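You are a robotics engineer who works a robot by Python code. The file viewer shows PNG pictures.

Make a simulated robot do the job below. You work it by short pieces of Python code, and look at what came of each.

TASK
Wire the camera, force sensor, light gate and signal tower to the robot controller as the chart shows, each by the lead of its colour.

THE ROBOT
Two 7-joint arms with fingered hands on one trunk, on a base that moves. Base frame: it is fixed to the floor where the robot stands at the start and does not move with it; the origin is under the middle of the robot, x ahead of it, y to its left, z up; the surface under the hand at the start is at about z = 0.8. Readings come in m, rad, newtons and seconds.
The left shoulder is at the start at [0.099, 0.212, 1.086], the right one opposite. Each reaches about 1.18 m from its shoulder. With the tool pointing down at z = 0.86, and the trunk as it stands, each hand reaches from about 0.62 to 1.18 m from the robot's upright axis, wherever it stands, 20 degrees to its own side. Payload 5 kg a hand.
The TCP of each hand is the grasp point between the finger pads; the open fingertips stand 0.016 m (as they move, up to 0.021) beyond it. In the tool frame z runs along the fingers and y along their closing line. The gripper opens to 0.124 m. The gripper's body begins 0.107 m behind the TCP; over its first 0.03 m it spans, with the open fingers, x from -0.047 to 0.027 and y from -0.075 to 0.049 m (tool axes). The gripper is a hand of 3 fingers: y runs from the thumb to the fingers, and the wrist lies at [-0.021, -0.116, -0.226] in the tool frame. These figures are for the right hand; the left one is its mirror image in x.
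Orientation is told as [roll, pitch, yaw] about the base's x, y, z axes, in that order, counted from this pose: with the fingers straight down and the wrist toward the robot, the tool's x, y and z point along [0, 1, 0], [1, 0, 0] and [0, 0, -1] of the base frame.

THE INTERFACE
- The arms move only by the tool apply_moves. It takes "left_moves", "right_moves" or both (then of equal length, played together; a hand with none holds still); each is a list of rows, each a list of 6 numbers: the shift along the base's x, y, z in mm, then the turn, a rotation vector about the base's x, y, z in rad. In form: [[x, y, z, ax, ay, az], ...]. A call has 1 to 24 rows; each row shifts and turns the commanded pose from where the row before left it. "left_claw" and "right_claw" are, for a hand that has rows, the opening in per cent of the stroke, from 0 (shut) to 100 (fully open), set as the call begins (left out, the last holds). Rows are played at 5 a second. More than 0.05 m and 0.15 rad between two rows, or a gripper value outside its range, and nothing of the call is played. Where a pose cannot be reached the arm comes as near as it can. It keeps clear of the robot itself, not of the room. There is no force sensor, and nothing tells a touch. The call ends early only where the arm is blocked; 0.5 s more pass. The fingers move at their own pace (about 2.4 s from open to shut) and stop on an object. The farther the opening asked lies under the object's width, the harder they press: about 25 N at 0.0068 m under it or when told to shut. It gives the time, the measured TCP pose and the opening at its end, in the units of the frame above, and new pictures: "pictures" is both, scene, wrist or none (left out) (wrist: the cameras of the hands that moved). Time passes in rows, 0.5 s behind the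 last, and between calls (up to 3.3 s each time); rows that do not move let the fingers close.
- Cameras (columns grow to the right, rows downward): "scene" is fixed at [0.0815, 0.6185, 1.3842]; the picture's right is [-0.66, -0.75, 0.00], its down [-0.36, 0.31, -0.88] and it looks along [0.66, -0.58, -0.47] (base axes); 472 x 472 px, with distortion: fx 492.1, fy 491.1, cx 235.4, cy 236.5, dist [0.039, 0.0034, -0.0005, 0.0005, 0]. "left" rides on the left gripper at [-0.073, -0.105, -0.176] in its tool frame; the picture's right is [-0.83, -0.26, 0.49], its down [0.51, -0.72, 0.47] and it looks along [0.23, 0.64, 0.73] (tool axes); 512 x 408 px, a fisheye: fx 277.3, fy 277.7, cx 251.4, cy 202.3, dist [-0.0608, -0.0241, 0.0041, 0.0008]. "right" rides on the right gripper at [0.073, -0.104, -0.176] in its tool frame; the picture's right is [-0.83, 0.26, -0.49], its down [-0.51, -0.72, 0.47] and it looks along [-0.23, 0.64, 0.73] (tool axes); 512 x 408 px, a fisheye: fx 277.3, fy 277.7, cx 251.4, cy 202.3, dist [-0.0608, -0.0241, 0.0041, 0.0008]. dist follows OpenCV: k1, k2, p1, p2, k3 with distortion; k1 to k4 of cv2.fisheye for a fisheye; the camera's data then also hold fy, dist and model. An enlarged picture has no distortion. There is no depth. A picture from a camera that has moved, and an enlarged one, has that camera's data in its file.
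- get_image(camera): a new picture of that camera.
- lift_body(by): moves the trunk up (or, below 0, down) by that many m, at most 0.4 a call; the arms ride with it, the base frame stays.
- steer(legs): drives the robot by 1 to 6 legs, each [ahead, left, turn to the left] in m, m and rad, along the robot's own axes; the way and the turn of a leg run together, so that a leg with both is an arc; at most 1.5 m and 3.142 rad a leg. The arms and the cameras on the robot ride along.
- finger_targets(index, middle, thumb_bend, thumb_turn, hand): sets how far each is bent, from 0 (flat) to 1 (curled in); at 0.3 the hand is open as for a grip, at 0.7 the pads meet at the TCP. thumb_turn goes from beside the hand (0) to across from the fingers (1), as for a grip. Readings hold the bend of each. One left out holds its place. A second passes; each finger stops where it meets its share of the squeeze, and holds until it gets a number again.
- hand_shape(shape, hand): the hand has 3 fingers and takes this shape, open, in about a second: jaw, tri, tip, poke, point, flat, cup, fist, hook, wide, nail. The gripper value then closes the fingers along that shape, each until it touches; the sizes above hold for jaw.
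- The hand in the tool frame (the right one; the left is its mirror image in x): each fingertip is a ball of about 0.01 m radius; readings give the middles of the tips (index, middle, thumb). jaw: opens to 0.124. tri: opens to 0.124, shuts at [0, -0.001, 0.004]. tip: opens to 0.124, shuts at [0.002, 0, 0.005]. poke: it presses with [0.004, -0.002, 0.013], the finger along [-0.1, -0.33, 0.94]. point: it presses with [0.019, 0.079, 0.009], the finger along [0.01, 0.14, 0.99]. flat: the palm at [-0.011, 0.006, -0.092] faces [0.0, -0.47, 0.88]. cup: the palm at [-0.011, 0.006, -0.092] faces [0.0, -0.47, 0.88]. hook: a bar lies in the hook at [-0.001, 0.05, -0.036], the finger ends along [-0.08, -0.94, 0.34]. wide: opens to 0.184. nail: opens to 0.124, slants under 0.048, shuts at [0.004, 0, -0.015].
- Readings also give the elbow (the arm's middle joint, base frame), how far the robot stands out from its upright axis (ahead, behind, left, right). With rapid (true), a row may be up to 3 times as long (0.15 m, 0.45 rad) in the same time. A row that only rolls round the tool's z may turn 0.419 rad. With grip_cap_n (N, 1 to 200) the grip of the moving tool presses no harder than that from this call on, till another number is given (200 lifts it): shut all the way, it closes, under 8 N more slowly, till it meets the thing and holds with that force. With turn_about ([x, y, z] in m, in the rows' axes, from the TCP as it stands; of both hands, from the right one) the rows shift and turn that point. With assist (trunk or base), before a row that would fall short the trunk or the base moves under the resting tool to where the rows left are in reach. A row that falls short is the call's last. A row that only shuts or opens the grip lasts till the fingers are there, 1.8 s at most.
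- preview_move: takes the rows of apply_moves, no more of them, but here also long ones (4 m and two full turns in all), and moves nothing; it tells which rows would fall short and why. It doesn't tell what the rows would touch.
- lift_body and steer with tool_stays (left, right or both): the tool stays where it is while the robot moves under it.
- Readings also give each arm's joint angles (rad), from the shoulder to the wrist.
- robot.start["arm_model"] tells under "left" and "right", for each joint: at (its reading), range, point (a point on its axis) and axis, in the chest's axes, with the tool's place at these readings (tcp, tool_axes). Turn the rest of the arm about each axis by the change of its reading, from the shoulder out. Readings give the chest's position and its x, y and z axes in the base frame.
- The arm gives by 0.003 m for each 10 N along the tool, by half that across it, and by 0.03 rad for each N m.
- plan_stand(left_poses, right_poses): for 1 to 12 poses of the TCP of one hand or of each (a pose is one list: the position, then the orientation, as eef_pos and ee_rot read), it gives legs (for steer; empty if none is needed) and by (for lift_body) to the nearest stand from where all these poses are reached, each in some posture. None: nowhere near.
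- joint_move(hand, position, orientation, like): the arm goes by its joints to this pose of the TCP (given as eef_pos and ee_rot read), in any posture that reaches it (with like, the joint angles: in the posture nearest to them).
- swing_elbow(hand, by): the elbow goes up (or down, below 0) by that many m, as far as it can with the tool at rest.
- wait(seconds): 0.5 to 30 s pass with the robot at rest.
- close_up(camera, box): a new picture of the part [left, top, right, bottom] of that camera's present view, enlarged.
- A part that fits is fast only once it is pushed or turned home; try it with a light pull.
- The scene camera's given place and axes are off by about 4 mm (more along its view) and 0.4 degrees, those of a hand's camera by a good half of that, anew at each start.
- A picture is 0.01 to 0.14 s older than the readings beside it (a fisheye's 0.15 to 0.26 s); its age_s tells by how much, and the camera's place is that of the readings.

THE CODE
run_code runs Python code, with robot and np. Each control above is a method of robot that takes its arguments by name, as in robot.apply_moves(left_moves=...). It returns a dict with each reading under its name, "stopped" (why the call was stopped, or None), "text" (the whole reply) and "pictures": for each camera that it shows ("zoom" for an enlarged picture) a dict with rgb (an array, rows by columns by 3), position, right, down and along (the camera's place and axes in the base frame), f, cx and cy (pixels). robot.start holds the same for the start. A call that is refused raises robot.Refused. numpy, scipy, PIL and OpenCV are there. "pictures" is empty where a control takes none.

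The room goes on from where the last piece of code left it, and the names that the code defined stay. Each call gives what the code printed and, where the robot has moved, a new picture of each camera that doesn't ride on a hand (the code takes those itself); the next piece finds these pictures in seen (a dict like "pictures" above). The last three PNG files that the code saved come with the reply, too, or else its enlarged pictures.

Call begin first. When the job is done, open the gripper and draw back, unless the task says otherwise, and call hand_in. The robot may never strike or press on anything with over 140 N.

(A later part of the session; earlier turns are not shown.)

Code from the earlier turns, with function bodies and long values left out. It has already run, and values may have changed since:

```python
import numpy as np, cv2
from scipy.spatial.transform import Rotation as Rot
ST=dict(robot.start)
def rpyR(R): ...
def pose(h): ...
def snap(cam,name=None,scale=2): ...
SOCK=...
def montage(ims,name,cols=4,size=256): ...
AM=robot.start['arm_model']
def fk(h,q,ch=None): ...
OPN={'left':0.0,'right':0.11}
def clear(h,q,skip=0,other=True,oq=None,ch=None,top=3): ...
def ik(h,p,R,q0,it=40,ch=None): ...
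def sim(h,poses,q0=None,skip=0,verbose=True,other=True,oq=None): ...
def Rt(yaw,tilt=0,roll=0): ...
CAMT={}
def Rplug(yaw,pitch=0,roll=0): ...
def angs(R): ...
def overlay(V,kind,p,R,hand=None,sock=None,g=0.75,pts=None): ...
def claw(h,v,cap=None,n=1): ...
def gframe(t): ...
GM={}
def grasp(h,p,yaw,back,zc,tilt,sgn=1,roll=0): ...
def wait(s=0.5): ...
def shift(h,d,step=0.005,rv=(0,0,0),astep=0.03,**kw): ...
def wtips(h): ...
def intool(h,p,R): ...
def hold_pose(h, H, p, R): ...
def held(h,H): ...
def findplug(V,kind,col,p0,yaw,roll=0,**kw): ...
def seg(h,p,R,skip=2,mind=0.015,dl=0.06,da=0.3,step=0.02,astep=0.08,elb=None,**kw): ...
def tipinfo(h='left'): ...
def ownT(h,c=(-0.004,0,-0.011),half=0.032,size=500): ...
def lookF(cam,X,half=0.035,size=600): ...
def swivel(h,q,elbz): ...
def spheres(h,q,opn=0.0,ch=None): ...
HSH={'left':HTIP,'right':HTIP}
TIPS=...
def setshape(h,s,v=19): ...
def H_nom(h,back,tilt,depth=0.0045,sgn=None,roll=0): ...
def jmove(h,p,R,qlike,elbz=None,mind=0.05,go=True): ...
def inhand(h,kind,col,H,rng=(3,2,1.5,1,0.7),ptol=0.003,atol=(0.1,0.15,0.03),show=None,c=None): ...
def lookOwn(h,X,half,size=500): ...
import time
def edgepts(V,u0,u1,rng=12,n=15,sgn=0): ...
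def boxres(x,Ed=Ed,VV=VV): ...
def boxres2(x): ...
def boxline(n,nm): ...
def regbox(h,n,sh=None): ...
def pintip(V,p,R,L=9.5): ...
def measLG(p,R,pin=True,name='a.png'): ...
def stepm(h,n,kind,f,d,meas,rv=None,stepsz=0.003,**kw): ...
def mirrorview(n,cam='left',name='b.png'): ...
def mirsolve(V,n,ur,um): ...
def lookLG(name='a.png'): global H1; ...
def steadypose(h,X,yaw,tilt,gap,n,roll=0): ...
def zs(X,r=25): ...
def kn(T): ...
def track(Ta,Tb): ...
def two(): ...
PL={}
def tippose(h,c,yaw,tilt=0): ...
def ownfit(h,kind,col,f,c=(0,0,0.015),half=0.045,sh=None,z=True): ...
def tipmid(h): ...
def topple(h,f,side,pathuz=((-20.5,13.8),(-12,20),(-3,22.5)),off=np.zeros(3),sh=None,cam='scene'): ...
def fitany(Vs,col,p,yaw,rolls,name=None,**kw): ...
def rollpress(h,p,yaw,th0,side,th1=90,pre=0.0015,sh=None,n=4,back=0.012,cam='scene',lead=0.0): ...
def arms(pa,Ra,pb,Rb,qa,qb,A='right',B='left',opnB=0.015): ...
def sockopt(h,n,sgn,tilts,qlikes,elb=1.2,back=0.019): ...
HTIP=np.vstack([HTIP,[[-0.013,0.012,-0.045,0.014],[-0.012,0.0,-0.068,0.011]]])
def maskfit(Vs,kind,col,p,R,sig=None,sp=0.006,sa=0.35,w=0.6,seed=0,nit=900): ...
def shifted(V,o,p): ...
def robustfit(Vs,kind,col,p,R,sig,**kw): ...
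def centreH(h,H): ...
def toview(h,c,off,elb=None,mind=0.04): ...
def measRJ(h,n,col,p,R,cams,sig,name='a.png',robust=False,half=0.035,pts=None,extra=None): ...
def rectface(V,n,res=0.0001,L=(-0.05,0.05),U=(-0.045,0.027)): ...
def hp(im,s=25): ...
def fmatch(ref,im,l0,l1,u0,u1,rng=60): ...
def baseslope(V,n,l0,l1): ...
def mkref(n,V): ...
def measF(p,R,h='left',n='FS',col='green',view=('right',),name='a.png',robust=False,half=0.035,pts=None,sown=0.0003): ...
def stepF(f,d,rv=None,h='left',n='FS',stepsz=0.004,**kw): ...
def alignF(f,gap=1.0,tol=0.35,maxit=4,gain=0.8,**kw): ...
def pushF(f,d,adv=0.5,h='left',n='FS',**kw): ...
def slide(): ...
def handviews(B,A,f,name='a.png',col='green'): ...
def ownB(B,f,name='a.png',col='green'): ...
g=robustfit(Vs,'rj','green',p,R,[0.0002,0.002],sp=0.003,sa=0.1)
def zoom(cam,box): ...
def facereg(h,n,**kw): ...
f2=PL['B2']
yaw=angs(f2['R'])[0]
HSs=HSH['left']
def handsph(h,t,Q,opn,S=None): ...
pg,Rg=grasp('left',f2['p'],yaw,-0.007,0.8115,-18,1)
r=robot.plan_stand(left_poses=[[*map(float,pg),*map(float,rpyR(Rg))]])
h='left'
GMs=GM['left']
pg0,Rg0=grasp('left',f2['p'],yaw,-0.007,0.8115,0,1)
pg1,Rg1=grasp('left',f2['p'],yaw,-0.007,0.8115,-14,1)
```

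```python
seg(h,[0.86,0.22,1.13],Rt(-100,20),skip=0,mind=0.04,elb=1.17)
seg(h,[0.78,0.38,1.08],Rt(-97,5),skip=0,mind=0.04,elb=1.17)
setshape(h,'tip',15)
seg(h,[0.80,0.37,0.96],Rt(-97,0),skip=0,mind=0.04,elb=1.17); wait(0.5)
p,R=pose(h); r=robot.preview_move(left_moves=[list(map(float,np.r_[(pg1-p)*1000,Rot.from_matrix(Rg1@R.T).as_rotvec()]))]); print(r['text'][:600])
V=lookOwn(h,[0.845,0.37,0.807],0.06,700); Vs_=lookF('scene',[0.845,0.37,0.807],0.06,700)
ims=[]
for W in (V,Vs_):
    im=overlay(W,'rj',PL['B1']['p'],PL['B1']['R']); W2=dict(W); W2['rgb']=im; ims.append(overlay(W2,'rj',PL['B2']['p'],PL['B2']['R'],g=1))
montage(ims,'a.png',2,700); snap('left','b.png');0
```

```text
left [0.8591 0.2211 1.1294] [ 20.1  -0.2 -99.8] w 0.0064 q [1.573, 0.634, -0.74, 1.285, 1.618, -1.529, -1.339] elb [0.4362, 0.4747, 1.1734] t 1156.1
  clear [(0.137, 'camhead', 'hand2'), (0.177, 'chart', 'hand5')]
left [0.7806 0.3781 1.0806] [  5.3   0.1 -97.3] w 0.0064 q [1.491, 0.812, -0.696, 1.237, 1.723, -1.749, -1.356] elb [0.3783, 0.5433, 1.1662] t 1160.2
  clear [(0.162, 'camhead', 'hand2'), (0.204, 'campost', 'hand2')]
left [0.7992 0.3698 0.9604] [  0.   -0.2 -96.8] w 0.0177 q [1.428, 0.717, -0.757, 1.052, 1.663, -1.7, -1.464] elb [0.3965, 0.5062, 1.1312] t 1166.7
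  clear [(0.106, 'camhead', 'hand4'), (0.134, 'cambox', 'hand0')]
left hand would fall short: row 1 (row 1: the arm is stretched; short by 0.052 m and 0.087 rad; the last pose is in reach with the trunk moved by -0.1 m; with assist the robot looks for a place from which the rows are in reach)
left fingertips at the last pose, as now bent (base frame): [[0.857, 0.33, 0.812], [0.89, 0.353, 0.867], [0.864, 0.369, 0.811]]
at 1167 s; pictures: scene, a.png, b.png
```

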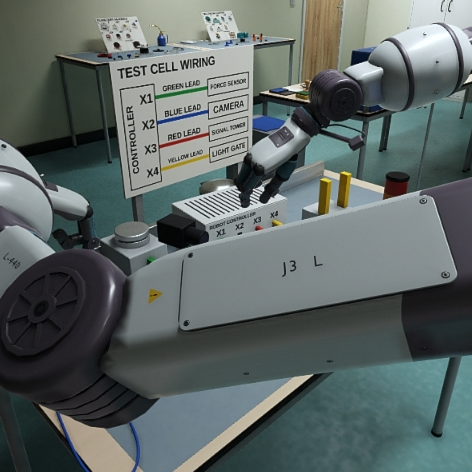

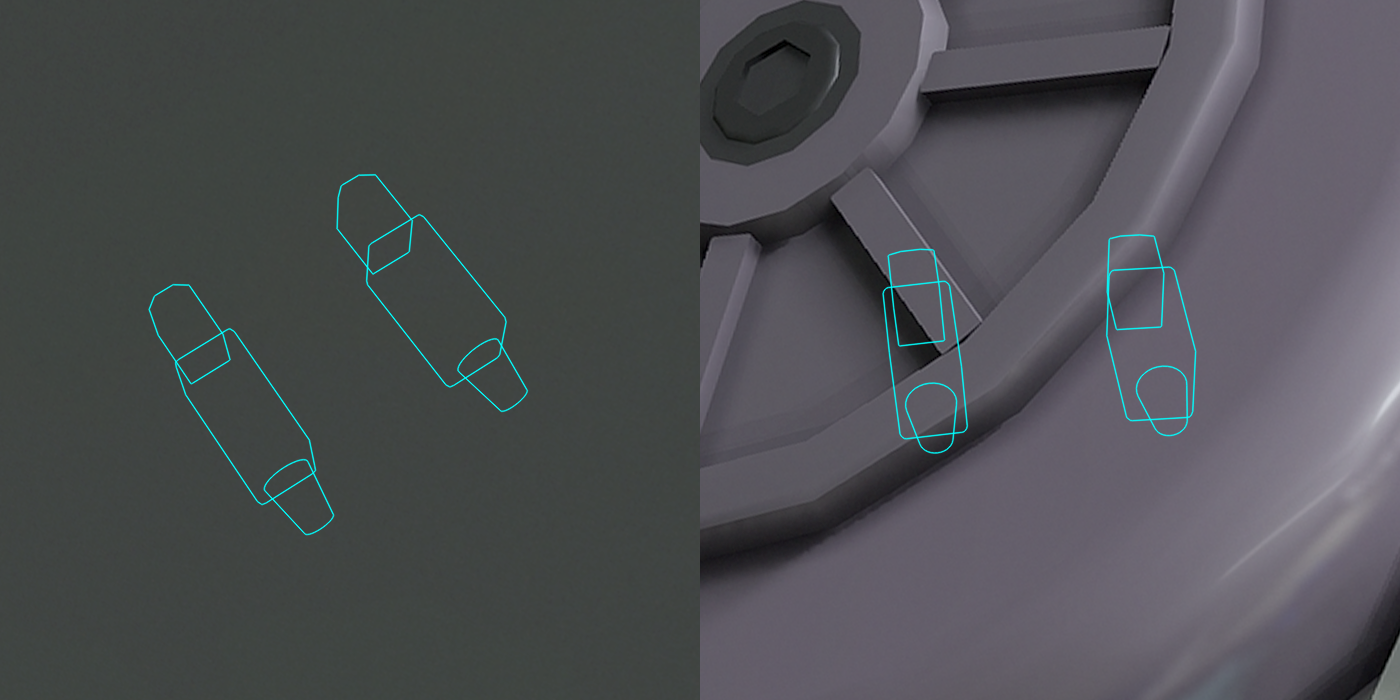

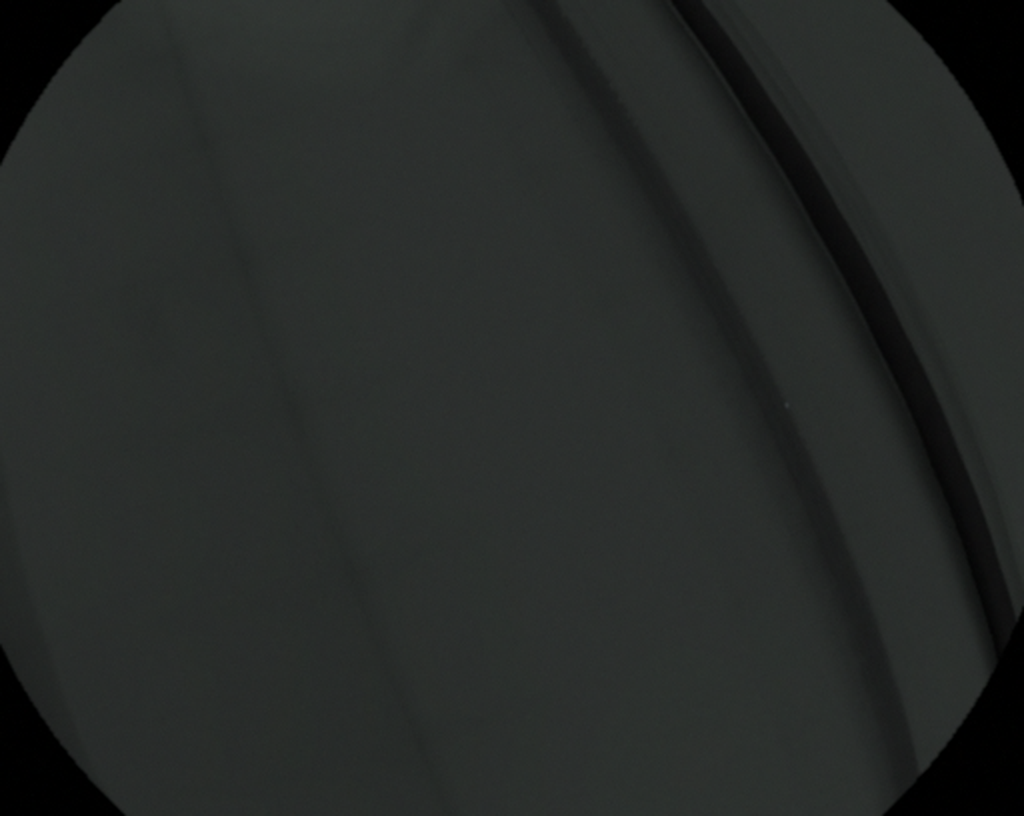

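```python
def camgap(h,q):
    C,r,names=spheres(h,q); p,R,_,_=fk(h,q); cp=p+R@CAMT[h][0]; i=[k for k,n in enumerate(names) if n.startswith('fore')]
    ts=np.linspace(0,0.6,10)[:,None]; P=cp+(p-cp)*ts
    return (np.linalg.norm(P[:,None]-C[i][None],axis=-1)-r[i]).min()
q0=np.array(ST['left_joint angles']); print('now',camgap('left',q0),'G1',camgap('left',np.array([1.801,0.494,-1.473,1.326,2.0,-1.189,-0.728])))
for ta in (15,25,32):
    pg,Rg=grasp('left',f2['p'],yaw,0.013,0.812,ta,1); q,er=ik('left',pg,Rg,q0,it=200); q=swivel('left',q,1.18)
    print('body',ta,'%.4f'%er,q.round(2),'%.3f'%camgap('left',q),clear('left',q,0,False,top=2))
for xy in ((0.72,0.30),(0.66,0.28),(0.62,0.26)):
  for ps in (0,30,60,85):
    pg,Rg=grasp('left',[*xy,0.8],ps,-0.007,0.8115,-18,1); q,er=ik('left',pg,Rg,q0,it=200); q=swivel('left',q,1.2)
    print(xy,ps,'%.4f'%er,q.round(2),'%.3f'%camgap('left',q),clear('left',q,2,False,top=2))
```

```text
now -0.024813514815733136 G1 0.031525375873059806
body 15 0.0000 [ 1.63  0.77 -1.61  0.92  2.35 -1.11 -1.96] 0.040 [(0.002, 'table', 'hand1'), (0.065, 'cambox', 'hand4')]
body 25 0.0000 [ 1.61  0.86 -1.6   1.07  2.41 -0.93 -2.09] 0.047 [(0.002, 'table', 'hand1'), (0.066, 'cambox', 'hand4')]
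body 32 0.0002 [ 1.58  0.91 -1.59  1.14  2.47 -0.82 -2.22] 0.047 [(0.002, 'table', 'hand1'), (0.067, 'cambox', 'hand4')]
(0.72, 0.3) 0 0.0000 [ 1.71  0.75 -1.8   1.05  2.4  -1.26 -1.38] 0.011 [(0.021, 'table', 'hand2'), (0.024, 'cambox', 'hand4')]
(0.72, 0.3) 30 0.0000 [ 1.65  0.94 -1.71  1.31  2.3  -0.86 -0.93] 0.044 [(0.021, 'table', 'hand2'), (0.037, 'cambox', 'hand4')]
(0.72, 0.3) 60 0.0000 [ 1.57  1.09 -1.65  1.58  1.8  -0.49 -0.12] 0.048 [(0.021, 'table', 'hand2'), (0.059, 'cambox', 'hand4')]
(0.72, 0.3) 85 0.0000 [ 1.53  1.14 -1.63  1.77  0.88 -0.5   1.08] 0.047 [(0.021, 'table', 'hand2'), (0.077, 'cambox', 'hand2')]
(0.66, 0.28) 0 0.0000 [ 1.67  0.88 -1.73  1.31  2.29 -1.17 -1.26] 0.021 [(0.02, 'cambox', 'hand4'), (0.021, 'table', 'hand2')]
(0.66, 0.28) 30 0.0000 [ 1.6   1.05 -1.67  1.53  2.18 -0.78 -0.81] 0.048 [(0.021, 'table', 'hand2'), (0.033, 'cambox', 'hand4')]
(0.66, 0.28) 60 0.0001 [ 1.5   1.17 -1.61  1.76  1.58 -0.46  0.1 ] 0.048 [(0.021, 'table', 'hand2'), (0.055, 'cambox', 'hand4')]
(0.66, 0.28) 85 0.0000 [ 1.47  1.21 -1.61  1.93  0.69 -0.55  1.25] 0.047 [(0.021, 'table', 'hand2'), (0.073, 'cambox', 'hand2')]
(0.62, 0.26) 0 0.0000 [ 1.65  0.94 -1.72  1.46  2.24 -1.1  -1.19] 0.027 [(0.021, 'table', 'hand2'), (0.024, 'cambox', 'hand8')]
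(0.62, 0.26) 30 0.0000 [ 1.57  1.1  -1.66  1.66  2.09 -0.72 -0.71] 0.048 [(0.021, 'table', 'hand2'), (0.028, 'cambox', 'hand4')]
(0.62, 0.26) 60 0.0000 [ 1.46  1.21 -1.59  1.88  1.39 -0.45  0.28] 0.048 [(0.021, 'table', 'hand2'), (0.046, 'cambox', 'hand4')]
(0.62, 0.26) 85 0.0000 [ 1.42  1.24 -1.6   2.04  0.56 -0.6   1.37] 0.047 [(0.021, 'table', 'hand2'), (0.065, 'cambox', 'hand2')]
at 1167 s; pictures: none, as the robot has not moved
```

```python
OPN[h]=0.006
pg,Rg=grasp('left',f2['p'],yaw,0.013,0.8115,20,1)
seg(h,[0.80,0.36,0.95],Rg,skip=0,mind=0.04,elb=1.2)
seg(h,pg+[-0.008,0,0.03],Rg,skip=0,mind=0.015,step=0.015,elb=1.2); wait(0.5)
sh=[]; d=ownfit(h,'rj','blue',f2,c=(0,0,0.03),half=0.05,sh=sh); montage(sh,'a.png',1,700); snap(h,'b.png'); print(wtips(h)[[0,2]])
```

```text
left [0.7997 0.3604 0.9485] [ 19.7  -3.9 -98.8] w 0.0177 q [1.511, 0.97, -1.168, 1.3, 2.047, -1.185, -1.702] elb [0.3317, 0.5865, 1.1806] t 1171.0
  clear [(0.104, 'camhead', 'hand4'), (0.12, 'cambox', 'hand0')]
left [0.8326 0.3516 0.8467] [ 19.5  -4.  -98.5] w 0.0177 q [1.679, 0.86, -1.641, 1.084, 2.374, -1.007, -1.97] elb [0.383, 0.5493, 1.2017] t 1175.1
  clear [(0.032, 'table', 'hand1'), (0.067, 'cambox', 'hand4')]
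own: plug minus known (mm) [ 1.1 -0.1  0.8] [-10.6  -0.5  90.9]
[[0.83   0.3326 0.8433]
 [0.8372 0.3703 0.8426]]
at 1176 s; pictures: scene, a.png, b.png
```

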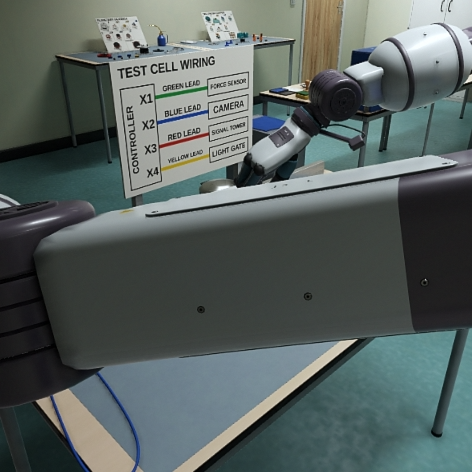

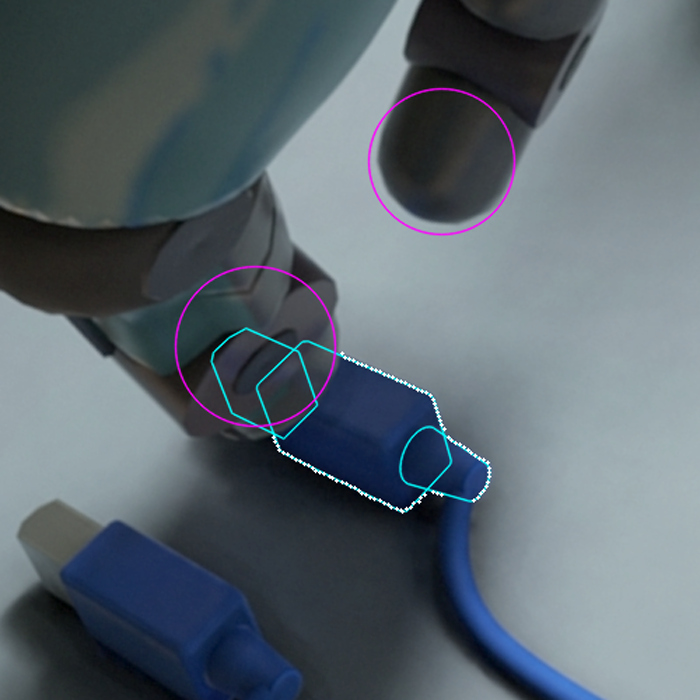

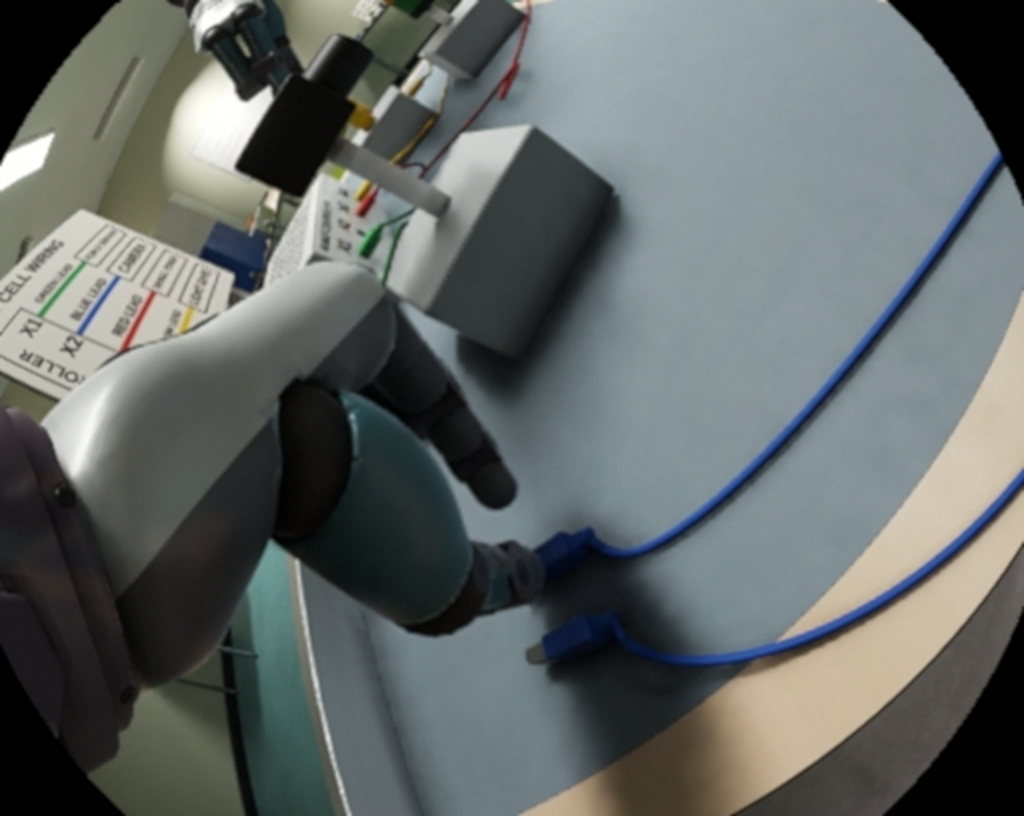

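```python
tg=f2['p']+d*[1,1,0]-f2['R'][:,0]*0.013; tg[2]=0.8118
shift(h,tg+[0,-0.001,0.012]-tipmid(h),step=0.007); d=ownfit(h,'rj','blue',f2,c=(0,0,0.015))
tg=f2['p']+d*[1,1,0]-f2['R'][:,0]*0.013; tg[2]=0.8118
shift(h,tg-tipmid(h),step=0.004); print(wtips(h)[[0,2]],tg)
H0=intool(h,f2['p']+d,f2['R'])
claw(h,0,cap=6); wait(0.5); tipinfo(h); claw(h,0,cap=10); wait(0.5); tipinfo(h); OPN[h]=0
sh=[ownT(h,c=(0,0,0.008),half=0.035)['rgb']]
shift(h,[0,0,0.02],step=0.006); tipinfo(h)
HA=inhand(h,'rj','blue',H0,show=sh,c=(0,0,0.008),atol=(0.1,0.15,0.15)); montage(sh,'a.png',2,600)
```

```text
shift [  8.2   0.6 -19.1] got [  7.7   1.8 -20.2] at [0.8406 0.3533 0.8268] w 0.0177
own: plug minus known (mm) [ 1.1  1.  -0. ] [-10.8  -0.7  91.4]
shift [  0.5   0.9 -10.9] got [ 0.7  0.4 -8.5] at [0.8413 0.3537 0.8183] w 0.0188
[[0.8384 0.3348 0.8146]
 [0.8461 0.3731 0.8132]] [0.8418 0.3542 0.8118]
t 1180.3 w 0.006 [-0.0033  0.0127  0.0065] [ 0.0013 -0.0151  0.0035] d 28.3
t 1181.5 w 0.0073 [-0.003   0.0131  0.0053] [ 0.0014 -0.0163  0.0035] d 29.8
shift [ 0.  0. 20.] got [ 1.6  0.1 20.9] at [0.8429 0.354  0.8377] w 0.0059
t 1183.3 w 0.0059 [-0.003   0.0131  0.0053] [-0.0002 -0.0147  0.0044] d 28.0
inhand [ 9.2 -0.5 12.6] tilt 20.0 yaw 3.7 pinch in plug [-12.8   3.6   0.1] ax [ 0.33  0.09 -0.94]
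at 1183 s; pictures: scene, a.png
```

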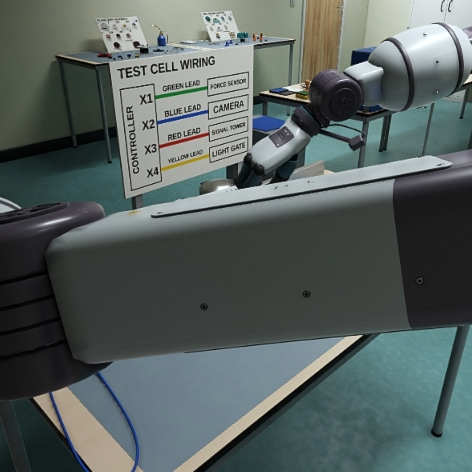

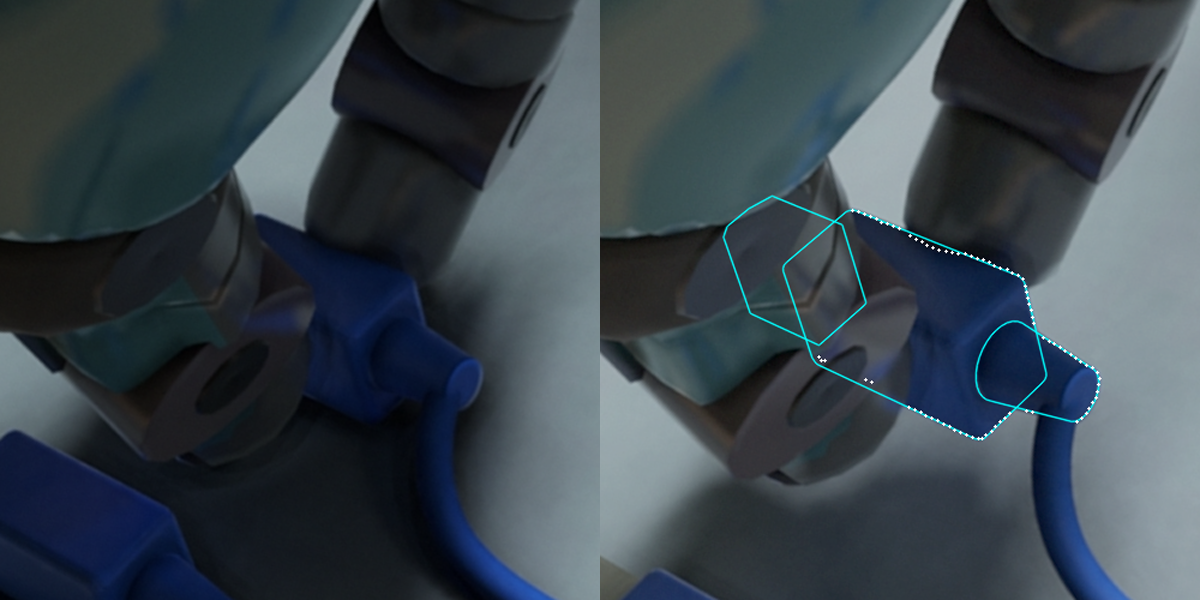

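```python
pw,Rw=held(h,HA); print(pw,angs(Rw))
wp=[((0.80,0.335,0.85),0),((0.74,0.315,0.85),15),((0.69,0.30,0.835),30)]
q,res=sim(h,[hold_pose(h,HA,p,Rplug(y,0,90)) for p,y in wp],skip=2)
for p,y in wp: seg(h,*hold_pose(h,HA,p,Rplug(y,0,90)),skip=2,mind=0.02,step=0.012,astep=0.06,elb=1.18); tipinfo(h)
wait(0.5); sh=[]; HA=inhand(h,'rj','blue',HA,show=sh,c=(0,0,0.008),atol=(0.1,0.15,0.15)); montage(sh,'a.png',1,500); snap(h,'b.png');0
```

```text
[0.8556 0.3519 0.8289] [-12.3  -0.2  91.3]
[0.7871 0.3345 0.8588] err 0.000 path (0.05, 'table', 'hand3') end [(0.061, 'cambox', 'hand2'), (0.064, 'table', 'hand3'), (0.083, 'camhead', 'hand8')] q [ 1.7   1.01 -1.7   1.4   2.29 -0.72 -1.68] elb [0.33 0.6  1.22]
[0.7277 0.3112 0.8588] err 0.000 path (0.051, 'cambox', 'hand2') end [(0.051, 'cambox', 'hand2'), (0.064, 'table', 'hand3'), (0.068, 'camhead', 'hand8')] q [ 1.87  1.12 -1.97  1.72  1.92 -0.37 -1.08] elb [0.29 0.63 1.26]
[0.6791 0.2931 0.8438] err 0.000 path (0.038, 'cambox', 'hand4') end [(0.038, 'cambox', 'hand4'), (0.049, 'table', 'hand3'), (0.06, 'camhead', 'hand8')] q [ 1.85  1.17 -2.    1.94  0.83 -0.35  0.15] elb [0.27 0.64 1.26]
left [0.7868 0.3338 0.8579] [ 19.7  -5.2 -86.2] w 0.007 q [1.703, 1.018, -1.696, 1.41, 2.281, -0.719, -1.669] elb [0.3288, 0.6004, 1.2226] t 1185.8
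  clear [(0.061, 'table', 'hand3'), (0.062, 'cambox', 'hand2')]
t 1185.8 w 0.007 [-0.003   0.0131  0.0053] [ 0.0005 -0.0143  0.0028] d 27.7
left [0.7278 0.3122 0.8586] [ 19.8  -5.  -71.3] w 0.0073 q [1.489, 1.147, -1.466, 1.728, 1.689, -0.534, -0.981] elb [0.2645, 0.6339, 1.1979] t 1189.7
  clear [(0.053, 'cambox', 'hand2'), (0.064, 'table', 'hand3')]
t 1189.7 w 0.0073 [-0.0032  0.013   0.0052] [ 0.0015 -0.0148  0.0037] d 28.2
left [0.6784 0.2921 0.8445] [ 19.5  -5.2 -56. ] w 0.0075 q [1.396, 1.199, -1.45, 1.941, 0.958, -0.497, -0.113] elb [0.2355, 0.6464, 1.1898] t 1191.3
  clear [(0.038, 'cambox', 'hand4'), (0.049, 'table', 'hand3')]
t 1191.3 w 0.0075 [-0.0032  0.013   0.0052] [ 0.0015 -0.0148  0.0037] d 28.2
inhand [ 8.8 -0.  11.4] tilt 19.8 yaw 5.8 pinch in plug [-11.5   3.2   0.1] ax [ 0.33  0.05 -0.94]
at 1192 s; pictures: scene, a.png, b.png
```

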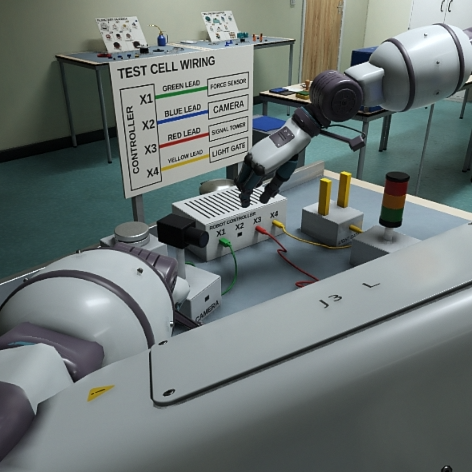

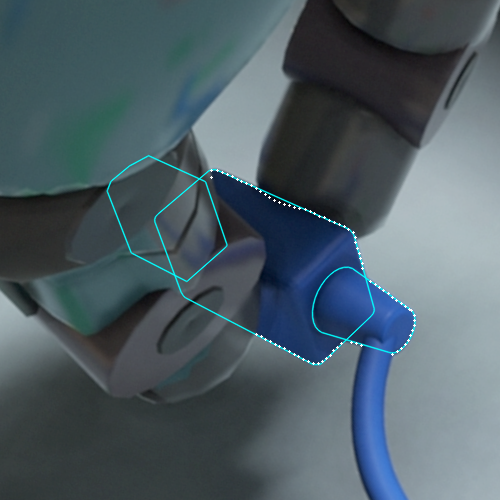

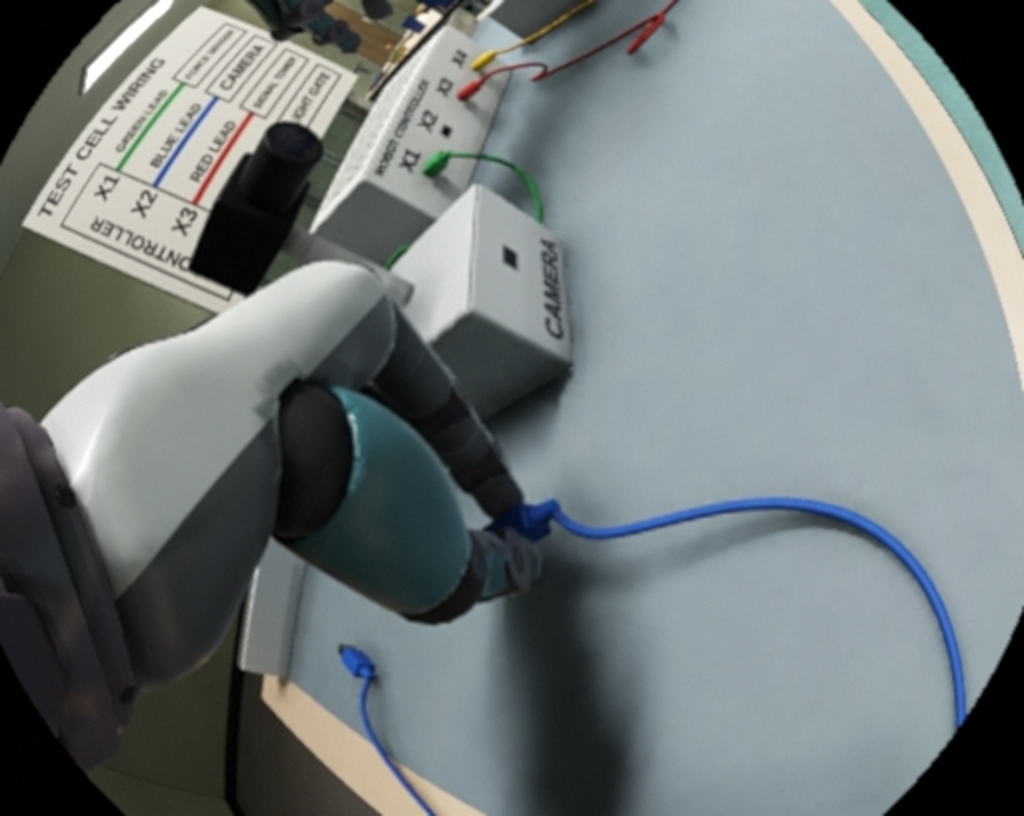

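```python
VC=lookOwn(h,np.array(SOCK['CAM'])+[0,0,-0.012],0.06,800)
pw,Rw=held(h,HA); print(pw,angs(Rw))
shift(h,[0,0,0.8095-pw[2]],step=0.006); pw,Rw=held(h,HA); print(pw,wtips(h)[[0,2]])
if pw[2]>0.8092: shift(h,[0,0,0.8085-pw[2]])
pw,Rw=held(h,HA); claw(h,17,cap=200); wait(0.3); OPN[h]=0.009
shift(h,[-0.004,-0.002,0.035],step=0.008); wait(0.5)
V=lookOwn(h,pw-0.01*Rw[:,0],0.04,600); g=findplug([V],'rj','blue',pw[:2],angs(Rw)[0],roll=90,shift=0.00005); PL['B2']=g
montage([g['ims'][0],VC['rgb']],'a.png',2,700)
```

```text
[0.6886 0.2987 0.8368] [28.   0.4 87.7]
shift [  0.    0.  -27.3] got [ -0.4   1.  -27.8] at [0.6777 0.2935 0.8167] w 0.0063
[0.6881 0.2997 0.809 ] [[0.6834 0.282  0.8118]
 [0.6713 0.3063 0.8128]]
Traceback (most recent call last):
  File "code266", line 5, in <module>
    pw,Rw=held(h,HA); claw(h,17,cap=200); wait(0.3); OPN[h]=0.009
                                          ~~~~^^^^^
  File "code24", line 1, in wait
    def wait(s=0.5): return upd(robot.wait(seconds=s))
                                ~~~~~~~~~~^^^^^^^^^^^
Refused: 0.3 is not a number from 0.5 to 30
at 1195 s; pictures: scene, 2263_zoom.png
```

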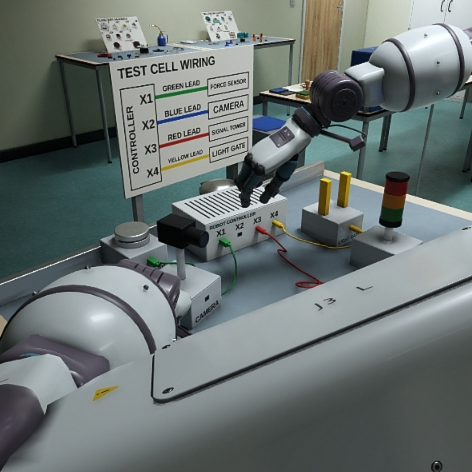

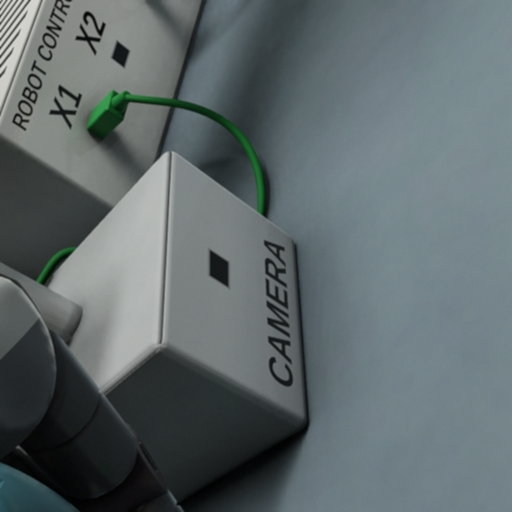

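```python
OPN[h]=0.009; wait(0.5)
shift(h,[-0.004,-0.002,0.035],step=0.008); wait(0.5)
V=lookOwn(h,pw-0.01*Rw[:,0],0.04,600); g=findplug([V],'rj','blue',pw[:2],angs(Rw)[0],roll=90,shift=0.00005); PL['B2']=g
montage([g['ims'][0],VC['rgb']],'a.png',2,700)
```

```text
shift [-4. -2. 35.] got [-3.7 -0.5 32.2] at [0.6739 0.2908 0.8519] w 0.0208
fit [0.6925 0.297  0.8073] [27.6  0.  91.2] n [118] med 0.06 offs [[-0.0, -0.0]] bias [0.12]
at 1198 s; pictures: scene, a.png
```

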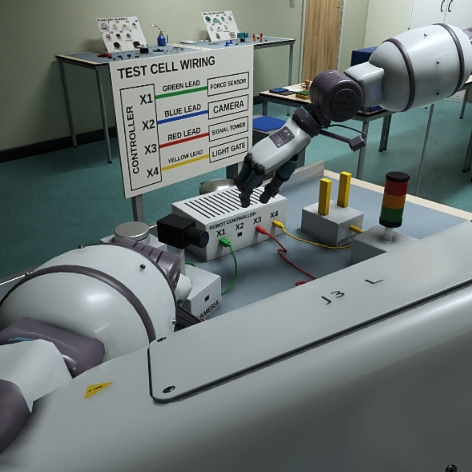

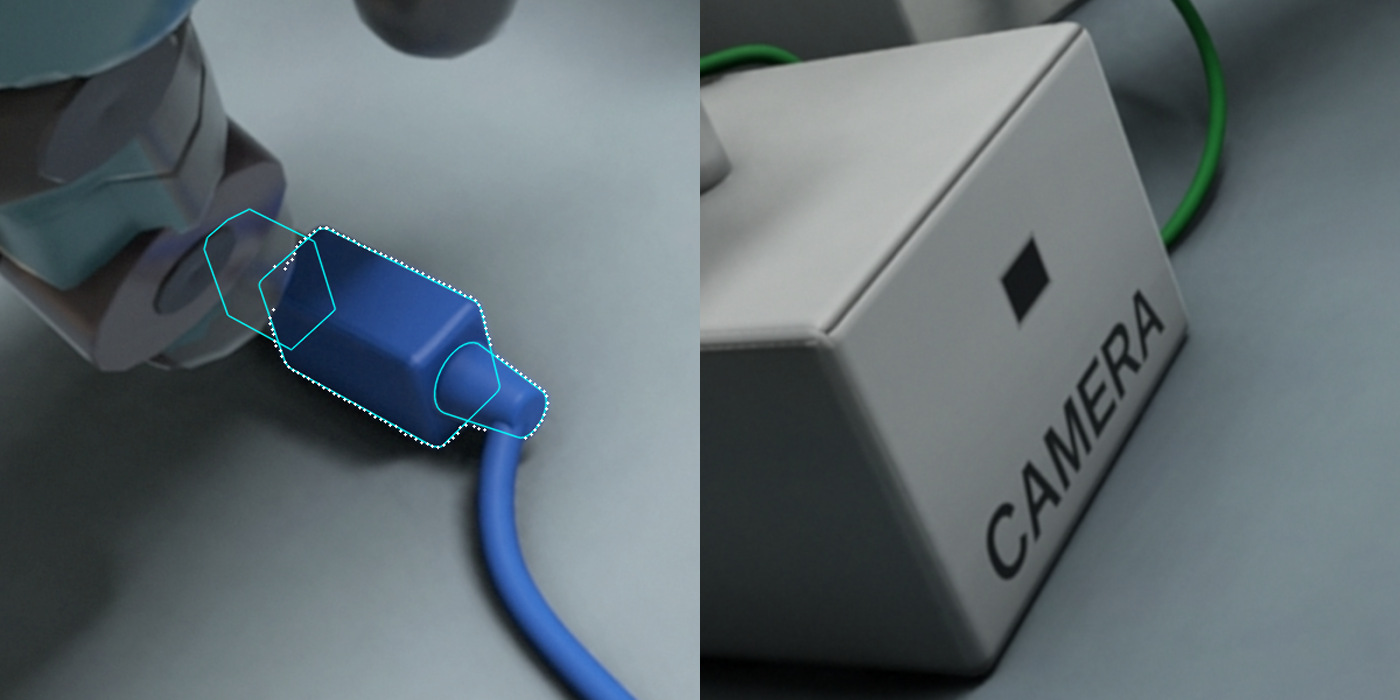

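```python
f2=PL['B2']; yaw=angs(f2['R'])[0]; TA=-20
pg,Rg=grasp(h,f2['p'],yaw,-0.007,0.8135,TA,1); HAn=(Rg.T@(f2['p']-pg),Rg.T@Rplug(yaw,0,90))
qg,res=sim(h,[(pg+[0,0,0.04],Rg),(pg,Rg)],skip=2)
OPN['right']=0.018; HBn=H_nom('right',0.0205,19,0,sgn=-1); qr0=np.array(ST['right_joint angles'])
for PH,ps in (((0.62,0.08,1.03),10),((0.60,0.05,1.02),25),((0.64,0.02,1.0),25),((0.66,0.30,0.98),30),((0.60,0.2,0.98),30),((0.58,0.1,0.98),20),((0.62,0.0,0.98),35)):
    RH=Rplug(ps,0,0); t,Q=hold_pose(h,HAn,PH,RH)
    ql,res=sim(h,[hold_pose(h,HAn,[0.66,0.29,0.93],Rplug(yaw,0,85)),(t,Q)],q0=qg,verbose=False,other=False); ql=swivel(h,ql,1.18)
    tb,Qb=hold_pose('right',HBn,PH,RH); qr,er=ik('right',tb,Qb,qr0,it=200); qr=swivel('right',qr,1.2)
    print(PH,ps,'L %.3f'%res[1][0],ql.round(2),'%.3f'%camgap(h,ql),clear(h,ql,0,False,top=1),'\n    R %.3f'%er,qr.round(2),clear('right',qr,0,True,ql,top=2))
```

```text
[0.7014 0.301  0.8574] err 0.000 path (0.041, 'cambox', 'hand2') end [(0.046, 'cambox', 'hand2'), (0.063, 'table', 'hand2'), (0.073, 'camhead', 'hand8')] q [ 1.53  1.01 -1.46  1.41  2.14 -1.   -0.81] elb [0.32 0.6  1.18]
[0.7014 0.301  0.8174] err 0.000 path (0.023, 'table', 'hand2') end [(0.023, 'table', 'hand2'), (0.039, 'cambox', 'hand4'), (0.08, 'campost', 'hand4')] q [ 1.48  0.97 -1.46  1.36  2.15 -0.97 -0.86] elb [0.32 0.59 1.17]
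(0.62, 0.08, 1.03) 10 L 0.000 [ 0.77  0.48 -0.42  1.42  2.84 -1.4  -1.56] -0.001 [(0.011, 'camhead', 'hand10')] 
    R 0.000 [ 1.69  0.67 -1.38  2.07  1.37 -0.91 -0.43] [(0.015, 'lefthand2', 'hand5'), (0.104, 'camhead', 'hand0')]
(0.6, 0.05, 1.02) 25 L 0.000 [ 0.6   0.49 -0.38  1.64  2.84 -1.13 -1.77] 0.030 [(0.018, 'table', 'fore5')] 
    R 0.000 [ 1.68  0.74 -1.38  2.04  1.67 -0.93 -0.87] [(0.015, 'lefthand2', 'hand5'), (0.135, 'tower', 'fore4')]
(0.64, 0.02, 1.0) 25 L 0.000 [ 0.69  0.44 -0.46  1.5   2.84 -1.16 -1.81] 0.030 [(0.005, 'table', 'fore5')] 
    R 0.000 [ 1.67  0.77 -1.39  1.95  1.75 -0.93 -1.03] [(0.015, 'lefthand2', 'hand5'), (0.118, 'tower', 'fore4')]
(0.66, 0.3, 0.98) 30 L 0.000 [ 0.67  0.56 -0.1   1.2   2.84 -1.54 -1.62] -0.011 [(0.006, 'table', 'fore5')] 
    R 0.000 [ 1.74  0.2  -1.52  1.55  1.68 -0.86 -0.93] [(0.015, 'lefthand2', 'hand5'), (0.066, 'camhead', 'hand6')]
(0.6, 0.2, 0.98) 30 L 0.000 [ 0.49  0.54 -0.14  1.51  2.84 -1.34 -1.71] 0.011 [(-0.009, 'table', 'fore5')] 
    R 0.000 [ 1.73  0.44 -1.53  1.86  1.61 -0.84 -0.83] [(0.015, 'lefthand2', 'hand5'), (0.087, 'camhead', 'hand3')]
(0.58, 0.1, 0.98) 20 L 0.000 [ 0.57  0.51 -0.35  1.54  2.84 -1.33 -1.72] 0.013 [(-0.009, 'table', 'fore5')] 
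    R 0.000 [ 1.7   0.66 -1.51  2.08  1.44 -0.81 -0.61] [(0.015, 'lefthand2', 'hand5'), (0.115, 'tower', 'fore4')]
(0.62, 0.0, 0.98) 35 L 0.000 [ 0.56  0.42 -0.43  1.62  2.84 -1.01 -1.97] 0.043 [(-0.016, 'table', 'fore5')] 
    R 0.000 [ 1.66  0.8  -1.43  1.93  1.9  -0.99 -1.29] [(0.015, 'lefthand2', 'hand5'), (0.092, 'tower', 'hand13')]
at 1198 s; pictures: none, as the robot has not moved
```

```python
def hsearch(HAn,HBn,qg,via,N=400,tmax=60,seed=0,xr=(0.52,0.70),yr=(-0.05,0.33),zr=(0.95,1.1),pr=(-5,50),rr=(25,65)):
    rs=np.random.RandomState(seed); out=[]; t0=time.time(); limL=np.array(AM['left']['range']); limR=np.array(AM['right']['range'])
    qv,_=sim('left',[via],q0=qg,verbose=False,other=False)
    while time.time()-t0<tmax:
        PH=np.array([rs.uniform(*xr),rs.uniform(*yr),rs.uniform(*zr)]); ps=rs.uniform(*pr); ro=rs.uniform(*rr); RH=Rplug(ps,0,ro)
        t,Q=hold_pose('left',HAn,PH,RH); ql,er=ik('left',t,Q,qv,it=60)
        if er>0.002: continue
        ql=swivel('left',ql,1.15); cl=clear('left',ql,0,False)[0][0]
        if cl<0.05: continue
        tb,Qb=hold_pose('right',HBn,PH,RH); qr,er=ik('right',tb,Qb,qr0,it=60)
        if er>0.002: continue
        qr=swivel('right',qr,1.2); cr=clear('right',qr,0,False)[0][0]
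        lm=min(np.minimum(ql-limL[:,0],limL[:,1]-ql).min(),np.minimum(qr-limR[:,0],limR[:,1]-qr).min()); cg=min(camgap('left',ql),camgap('right',qr))
        if cr<0.05 or abs(ql[5])<0.4 or abs(qr[5])<0.4: continue
        out.append((-min(lm,0.5)*2-min(cl,0.09)*8-min(cr,0.09)*8-min(cg,0.035)*15+abs(PH[2]-0.95),PH,ps,ro,ql,qr,cl,cr,cg))
    out.sort(key=lambda t:t[0]); print(len(out))
    for o in out[:6]: print('%.2f'%o[0],o[1].round(3),'yaw %.0f roll %.0f'%o[2:4],o[4].round(2),o[5].round(2),np.round(o[6:],3))
    return out
outs=hsearch(HAn,HBn,qg,hold_pose(h,HAn,[0.66,0.29,0.93],Rplug(yaw,0,85)))
```

```text
28
-2.09 [0.538 0.051 0.96 ] yaw -1 roll 59 [ 1.44  0.93 -1.37  1.8   2.52 -0.96 -1.18] [ 1.71  0.88 -2.13  2.1   1.25  0.73 -0.34] [0.05  0.063 0.035]
-1.91 [0.547 0.21  1.049] yaw 42 roll 29 [ 0.17  1.02 -0.04  2.07  2.84 -0.65 -1.56] [ 1.72  0.52 -1.54  1.81  2.5  -0.76 -1.54] [0.145 0.1   0.047]
-1.88 [0.545 0.112 1.076] yaw 40 roll 29 [ 0.42  1.04 -0.33  2.18  2.84 -0.44 -1.57] [ 1.68  0.72 -1.44  1.92  2.48 -0.84 -1.5 ] [0.159 0.11  0.043]
-1.88 [0.582 0.243 1.06 ] yaw 3 roll 60 [ 1.22  1.09 -0.84  1.66  2.49 -1.36 -1.06] [ 1.75  0.54 -1.89  2.01  1.66  0.54 -0.54] [0.124 0.059 0.003]
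-1.87 [0.574 0.159 1.09 ] yaw 24 roll 36 [ 0.83  1.14 -0.61  1.93  2.84 -0.81 -1.37] [ 1.69  0.71 -1.49  1.99  2.45 -0.46 -1.37] [0.13  0.106 0.043]
-1.87 [0.56  0.081 1.089] yaw 34 roll 26 [ 0.6   0.99 -0.47  2.1   2.84 -0.53 -1.54] [ 1.66  0.79 -1.37  1.98  2.35 -0.81 -1.36] [0.151 0.126 0.044]
at 1198 s; pictures: none, as the robot has not moved
```

```python
def flip(q):
    q=np.array(q,float).copy(); q[4]+=-np.pi if q[4]>0 else np.pi; q[5]*=-1; q[6]+=-np.pi if q[6]>0 else np.pi; return q
qgf,er=ik(h,pg,Rg,flip(qg),it=100); print(qgf.round(2),er,clear(h,qgf,2,False,top=2))
outs=hsearch(HAn,HBn,qgf,hold_pose(h,HAn,[0.66,0.29,0.93],Rplug(yaw,0,85)),zr=(1.0,1.12),pr=(10,55),rr=(0,30),tmax=70)
```

```text
[ 1.48  0.97 -1.46  1.36 -0.99  0.97  2.28] 9.483846850080417e-05 [(0.023, 'table', 'hand2'), (0.039, 'cambox', 'hand4')]
893
-2.91 [0.575 0.282 1.008] yaw 32 roll 20 [ 0.82  1.26 -0.93  1.68  0.32  1.15  1.05] [ 1.74  0.37 -1.59  1.77  2.06 -0.57 -1.13] [0.108 0.112 0.038]
-2.90 [0.553 0.25  1.007] yaw 41 roll 23 [ 0.46  1.3  -0.61  1.9   0.38  0.89  0.91] [ 1.74  0.42 -1.61  1.76  2.37 -0.69 -1.47] [0.112 0.098 0.047]
-2.90 [0.566 0.279 1.005] yaw 28 roll 26 [ 0.79  1.27 -0.85  1.7   0.16  1.12  1.21] [ 1.74  0.41 -1.65  1.82  2.17 -0.41 -1.19] [0.116 0.097 0.034]
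-2.89 [0.589 0.293 1.023] yaw 52 roll 18 [ 0.38  1.3  -0.53  1.87  0.59  0.91  0.71] [ 1.74  0.25 -1.51  1.51  2.32 -0.98 -1.54] [0.111 0.092 0.035]
-2.89 [0.594 0.136 1.029] yaw 36 roll 23 [ 1.1   1.2  -1.23  1.92  0.51  0.77  0.81] [ 1.7   0.64 -1.5   1.82  2.35 -0.79 -1.46] [0.093 0.094 0.046]
-2.89 [0.563 0.202 1.03 ] yaw 40 roll 16 [ 0.81  1.27 -1.    1.9   0.55  0.96  0.73] [ 1.72  0.5  -1.49  1.85  2.1  -0.8  -1.25] [0.103 0.114 0.046]
at 1198 s; pictures: none, as the robot has not moved
```

```python
p,R=pose(h); seg(h,[0.66,0.33,0.95],R,skip=0,mind=0.03,elb=1.18); seg(h,[0.68,0.36,1.08],Rt(-60,0),skip=0,mind=0.04,elb=1.18)
q=np.array(ST['left_joint angles'])
jmove(h,[0.68,0.36,1.08],Rt(-60,0),flip(q),elbz=1.18,go=False)
```

```text
left [0.6607 0.3293 0.9502] [ 19.8  -5.3 -56.3] w 0.0207 q [1.042, 1.281, -0.852, 2.047, 1.204, -0.733, -0.358] elb [0.1767, 0.6632, 1.1855] t 1202.2
  clear [(0.096, 'camhead', 'hand4'), (0.097, 'scenecam', 'upper4')]
left [0.6791 0.3604 1.079 ] [ -0.2  -0.1 -60. ] w 0.0207 q [1.325, 1.155, -0.756, 1.766, 1.721, -1.292, -0.565] elb [0.2465, 0.638, 1.1941] t 1205.3
  clear [(0.115, 'scenecam', 'upper4'), (0.161, 'camhead', 'hand2')]
err 0.0000 [ 1.27  1.13 -0.68  1.77 -1.45  1.33  2.58] worst (0.115, 'scenecam', 'upper4') range [0.6788 0.2486 1.0796] [0.8813 0.4124 1.3377]
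at 1205 s; pictures: scene
```

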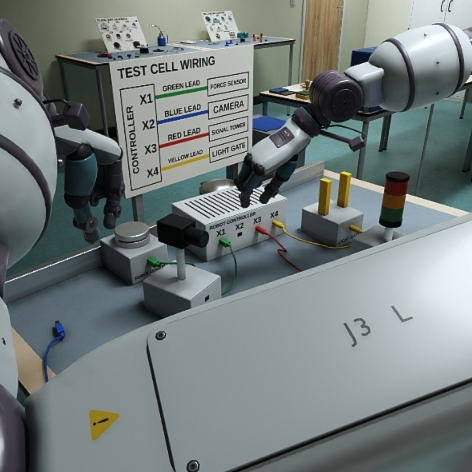

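```python
VCs=lookF('scene',np.array(SOCK['CAM'])+[0,0,-0.012],0.06,800)
montage([rectface(VCs,'CAM'),rectface(VC,'CAM')],'a.png',2,700)
try: jmove(h,[0.68,0.36,1.08],Rt(-60,0),flip(q),elbz=1.18)
except robot.Refused as e: print('refused',e)
```

```text
err 0.0000 [ 1.27  1.13 -0.68  1.77 -1.45  1.33  2.58] worst (0.115, 'scenecam', 'upper4') range [0.6788 0.2486 1.0796] [0.8813 0.4124 1.3377]
left [0.6803 0.3604 1.0784] [  0.    0.1 -59.9] w 0.0207 q [1.283, 1.134, -0.688, 1.766, -1.45, 1.323, 2.585] elb [0.2485, 0.6348, 1.1814] t 1210.9
at 1211 s; pictures: scene, a.png
```

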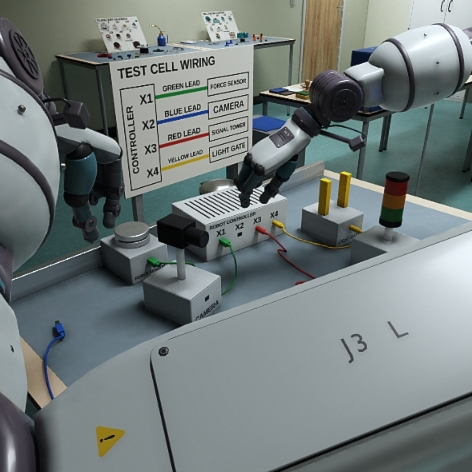

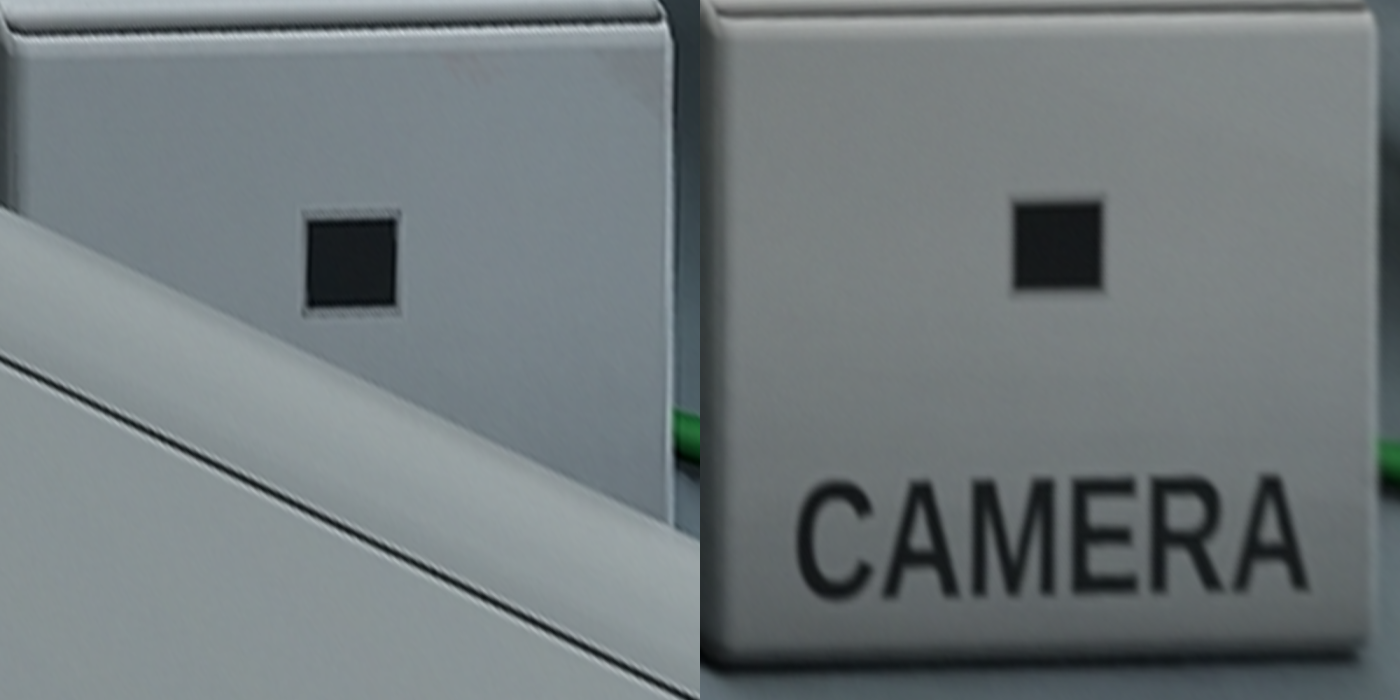

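```python
claw(h,19,cap=200); OPN[h]=0.012
seg(h,pg+[-0.01,0.02,0.13],Rg,skip=0,mind=0.035,elb=1.18); seg(h,pg+[0,0,0.025],Rg,skip=0,mind=0.015,step=0.015); wait(0.5)
sh=[]; d=ownfit(h,'rj','blue',f2,c=(-0.008,0,0.02),sh=sh); montage(sh,'a.png',1,600); print(wtips(h)[[0,2]],f2['p']+f2['R'][:,0]*0.007); snap(h,'b.png');0
```

```text
left [0.6921 0.3209 0.9502] [-20.2  -2.  -58.4] w 0.0218 q [1.424, 1.061, -1.127, 1.508, -1.129, 1.185, 2.477] elb [0.2883, 0.6121, 1.176] t 1215.7
  clear [(0.085, 'camhead', 'hand4'), (0.107, 'campost', 'hand2')]
left [0.702  0.3012 0.8413] [-20.2  -1.5 -57.9] w 0.0218 q [1.319, 0.967, -1.157, 1.398, -1.166, 1.087, 2.386] elb [0.3061, 0.5875, 1.131] t 1218.2
  clear [(0.026, 'table', 'hand0'), (0.043, 'cambox', 'hand4')]
own: plug minus known (mm) [-0.   1.6  1.1] [27.4 -0.1 91.9]
[[0.7102 0.281  0.8375]
 [0.6902 0.3195 0.8365]] [0.6987 0.3002 0.8073]
at 1219 s; pictures: scene, a.png, b.png
```

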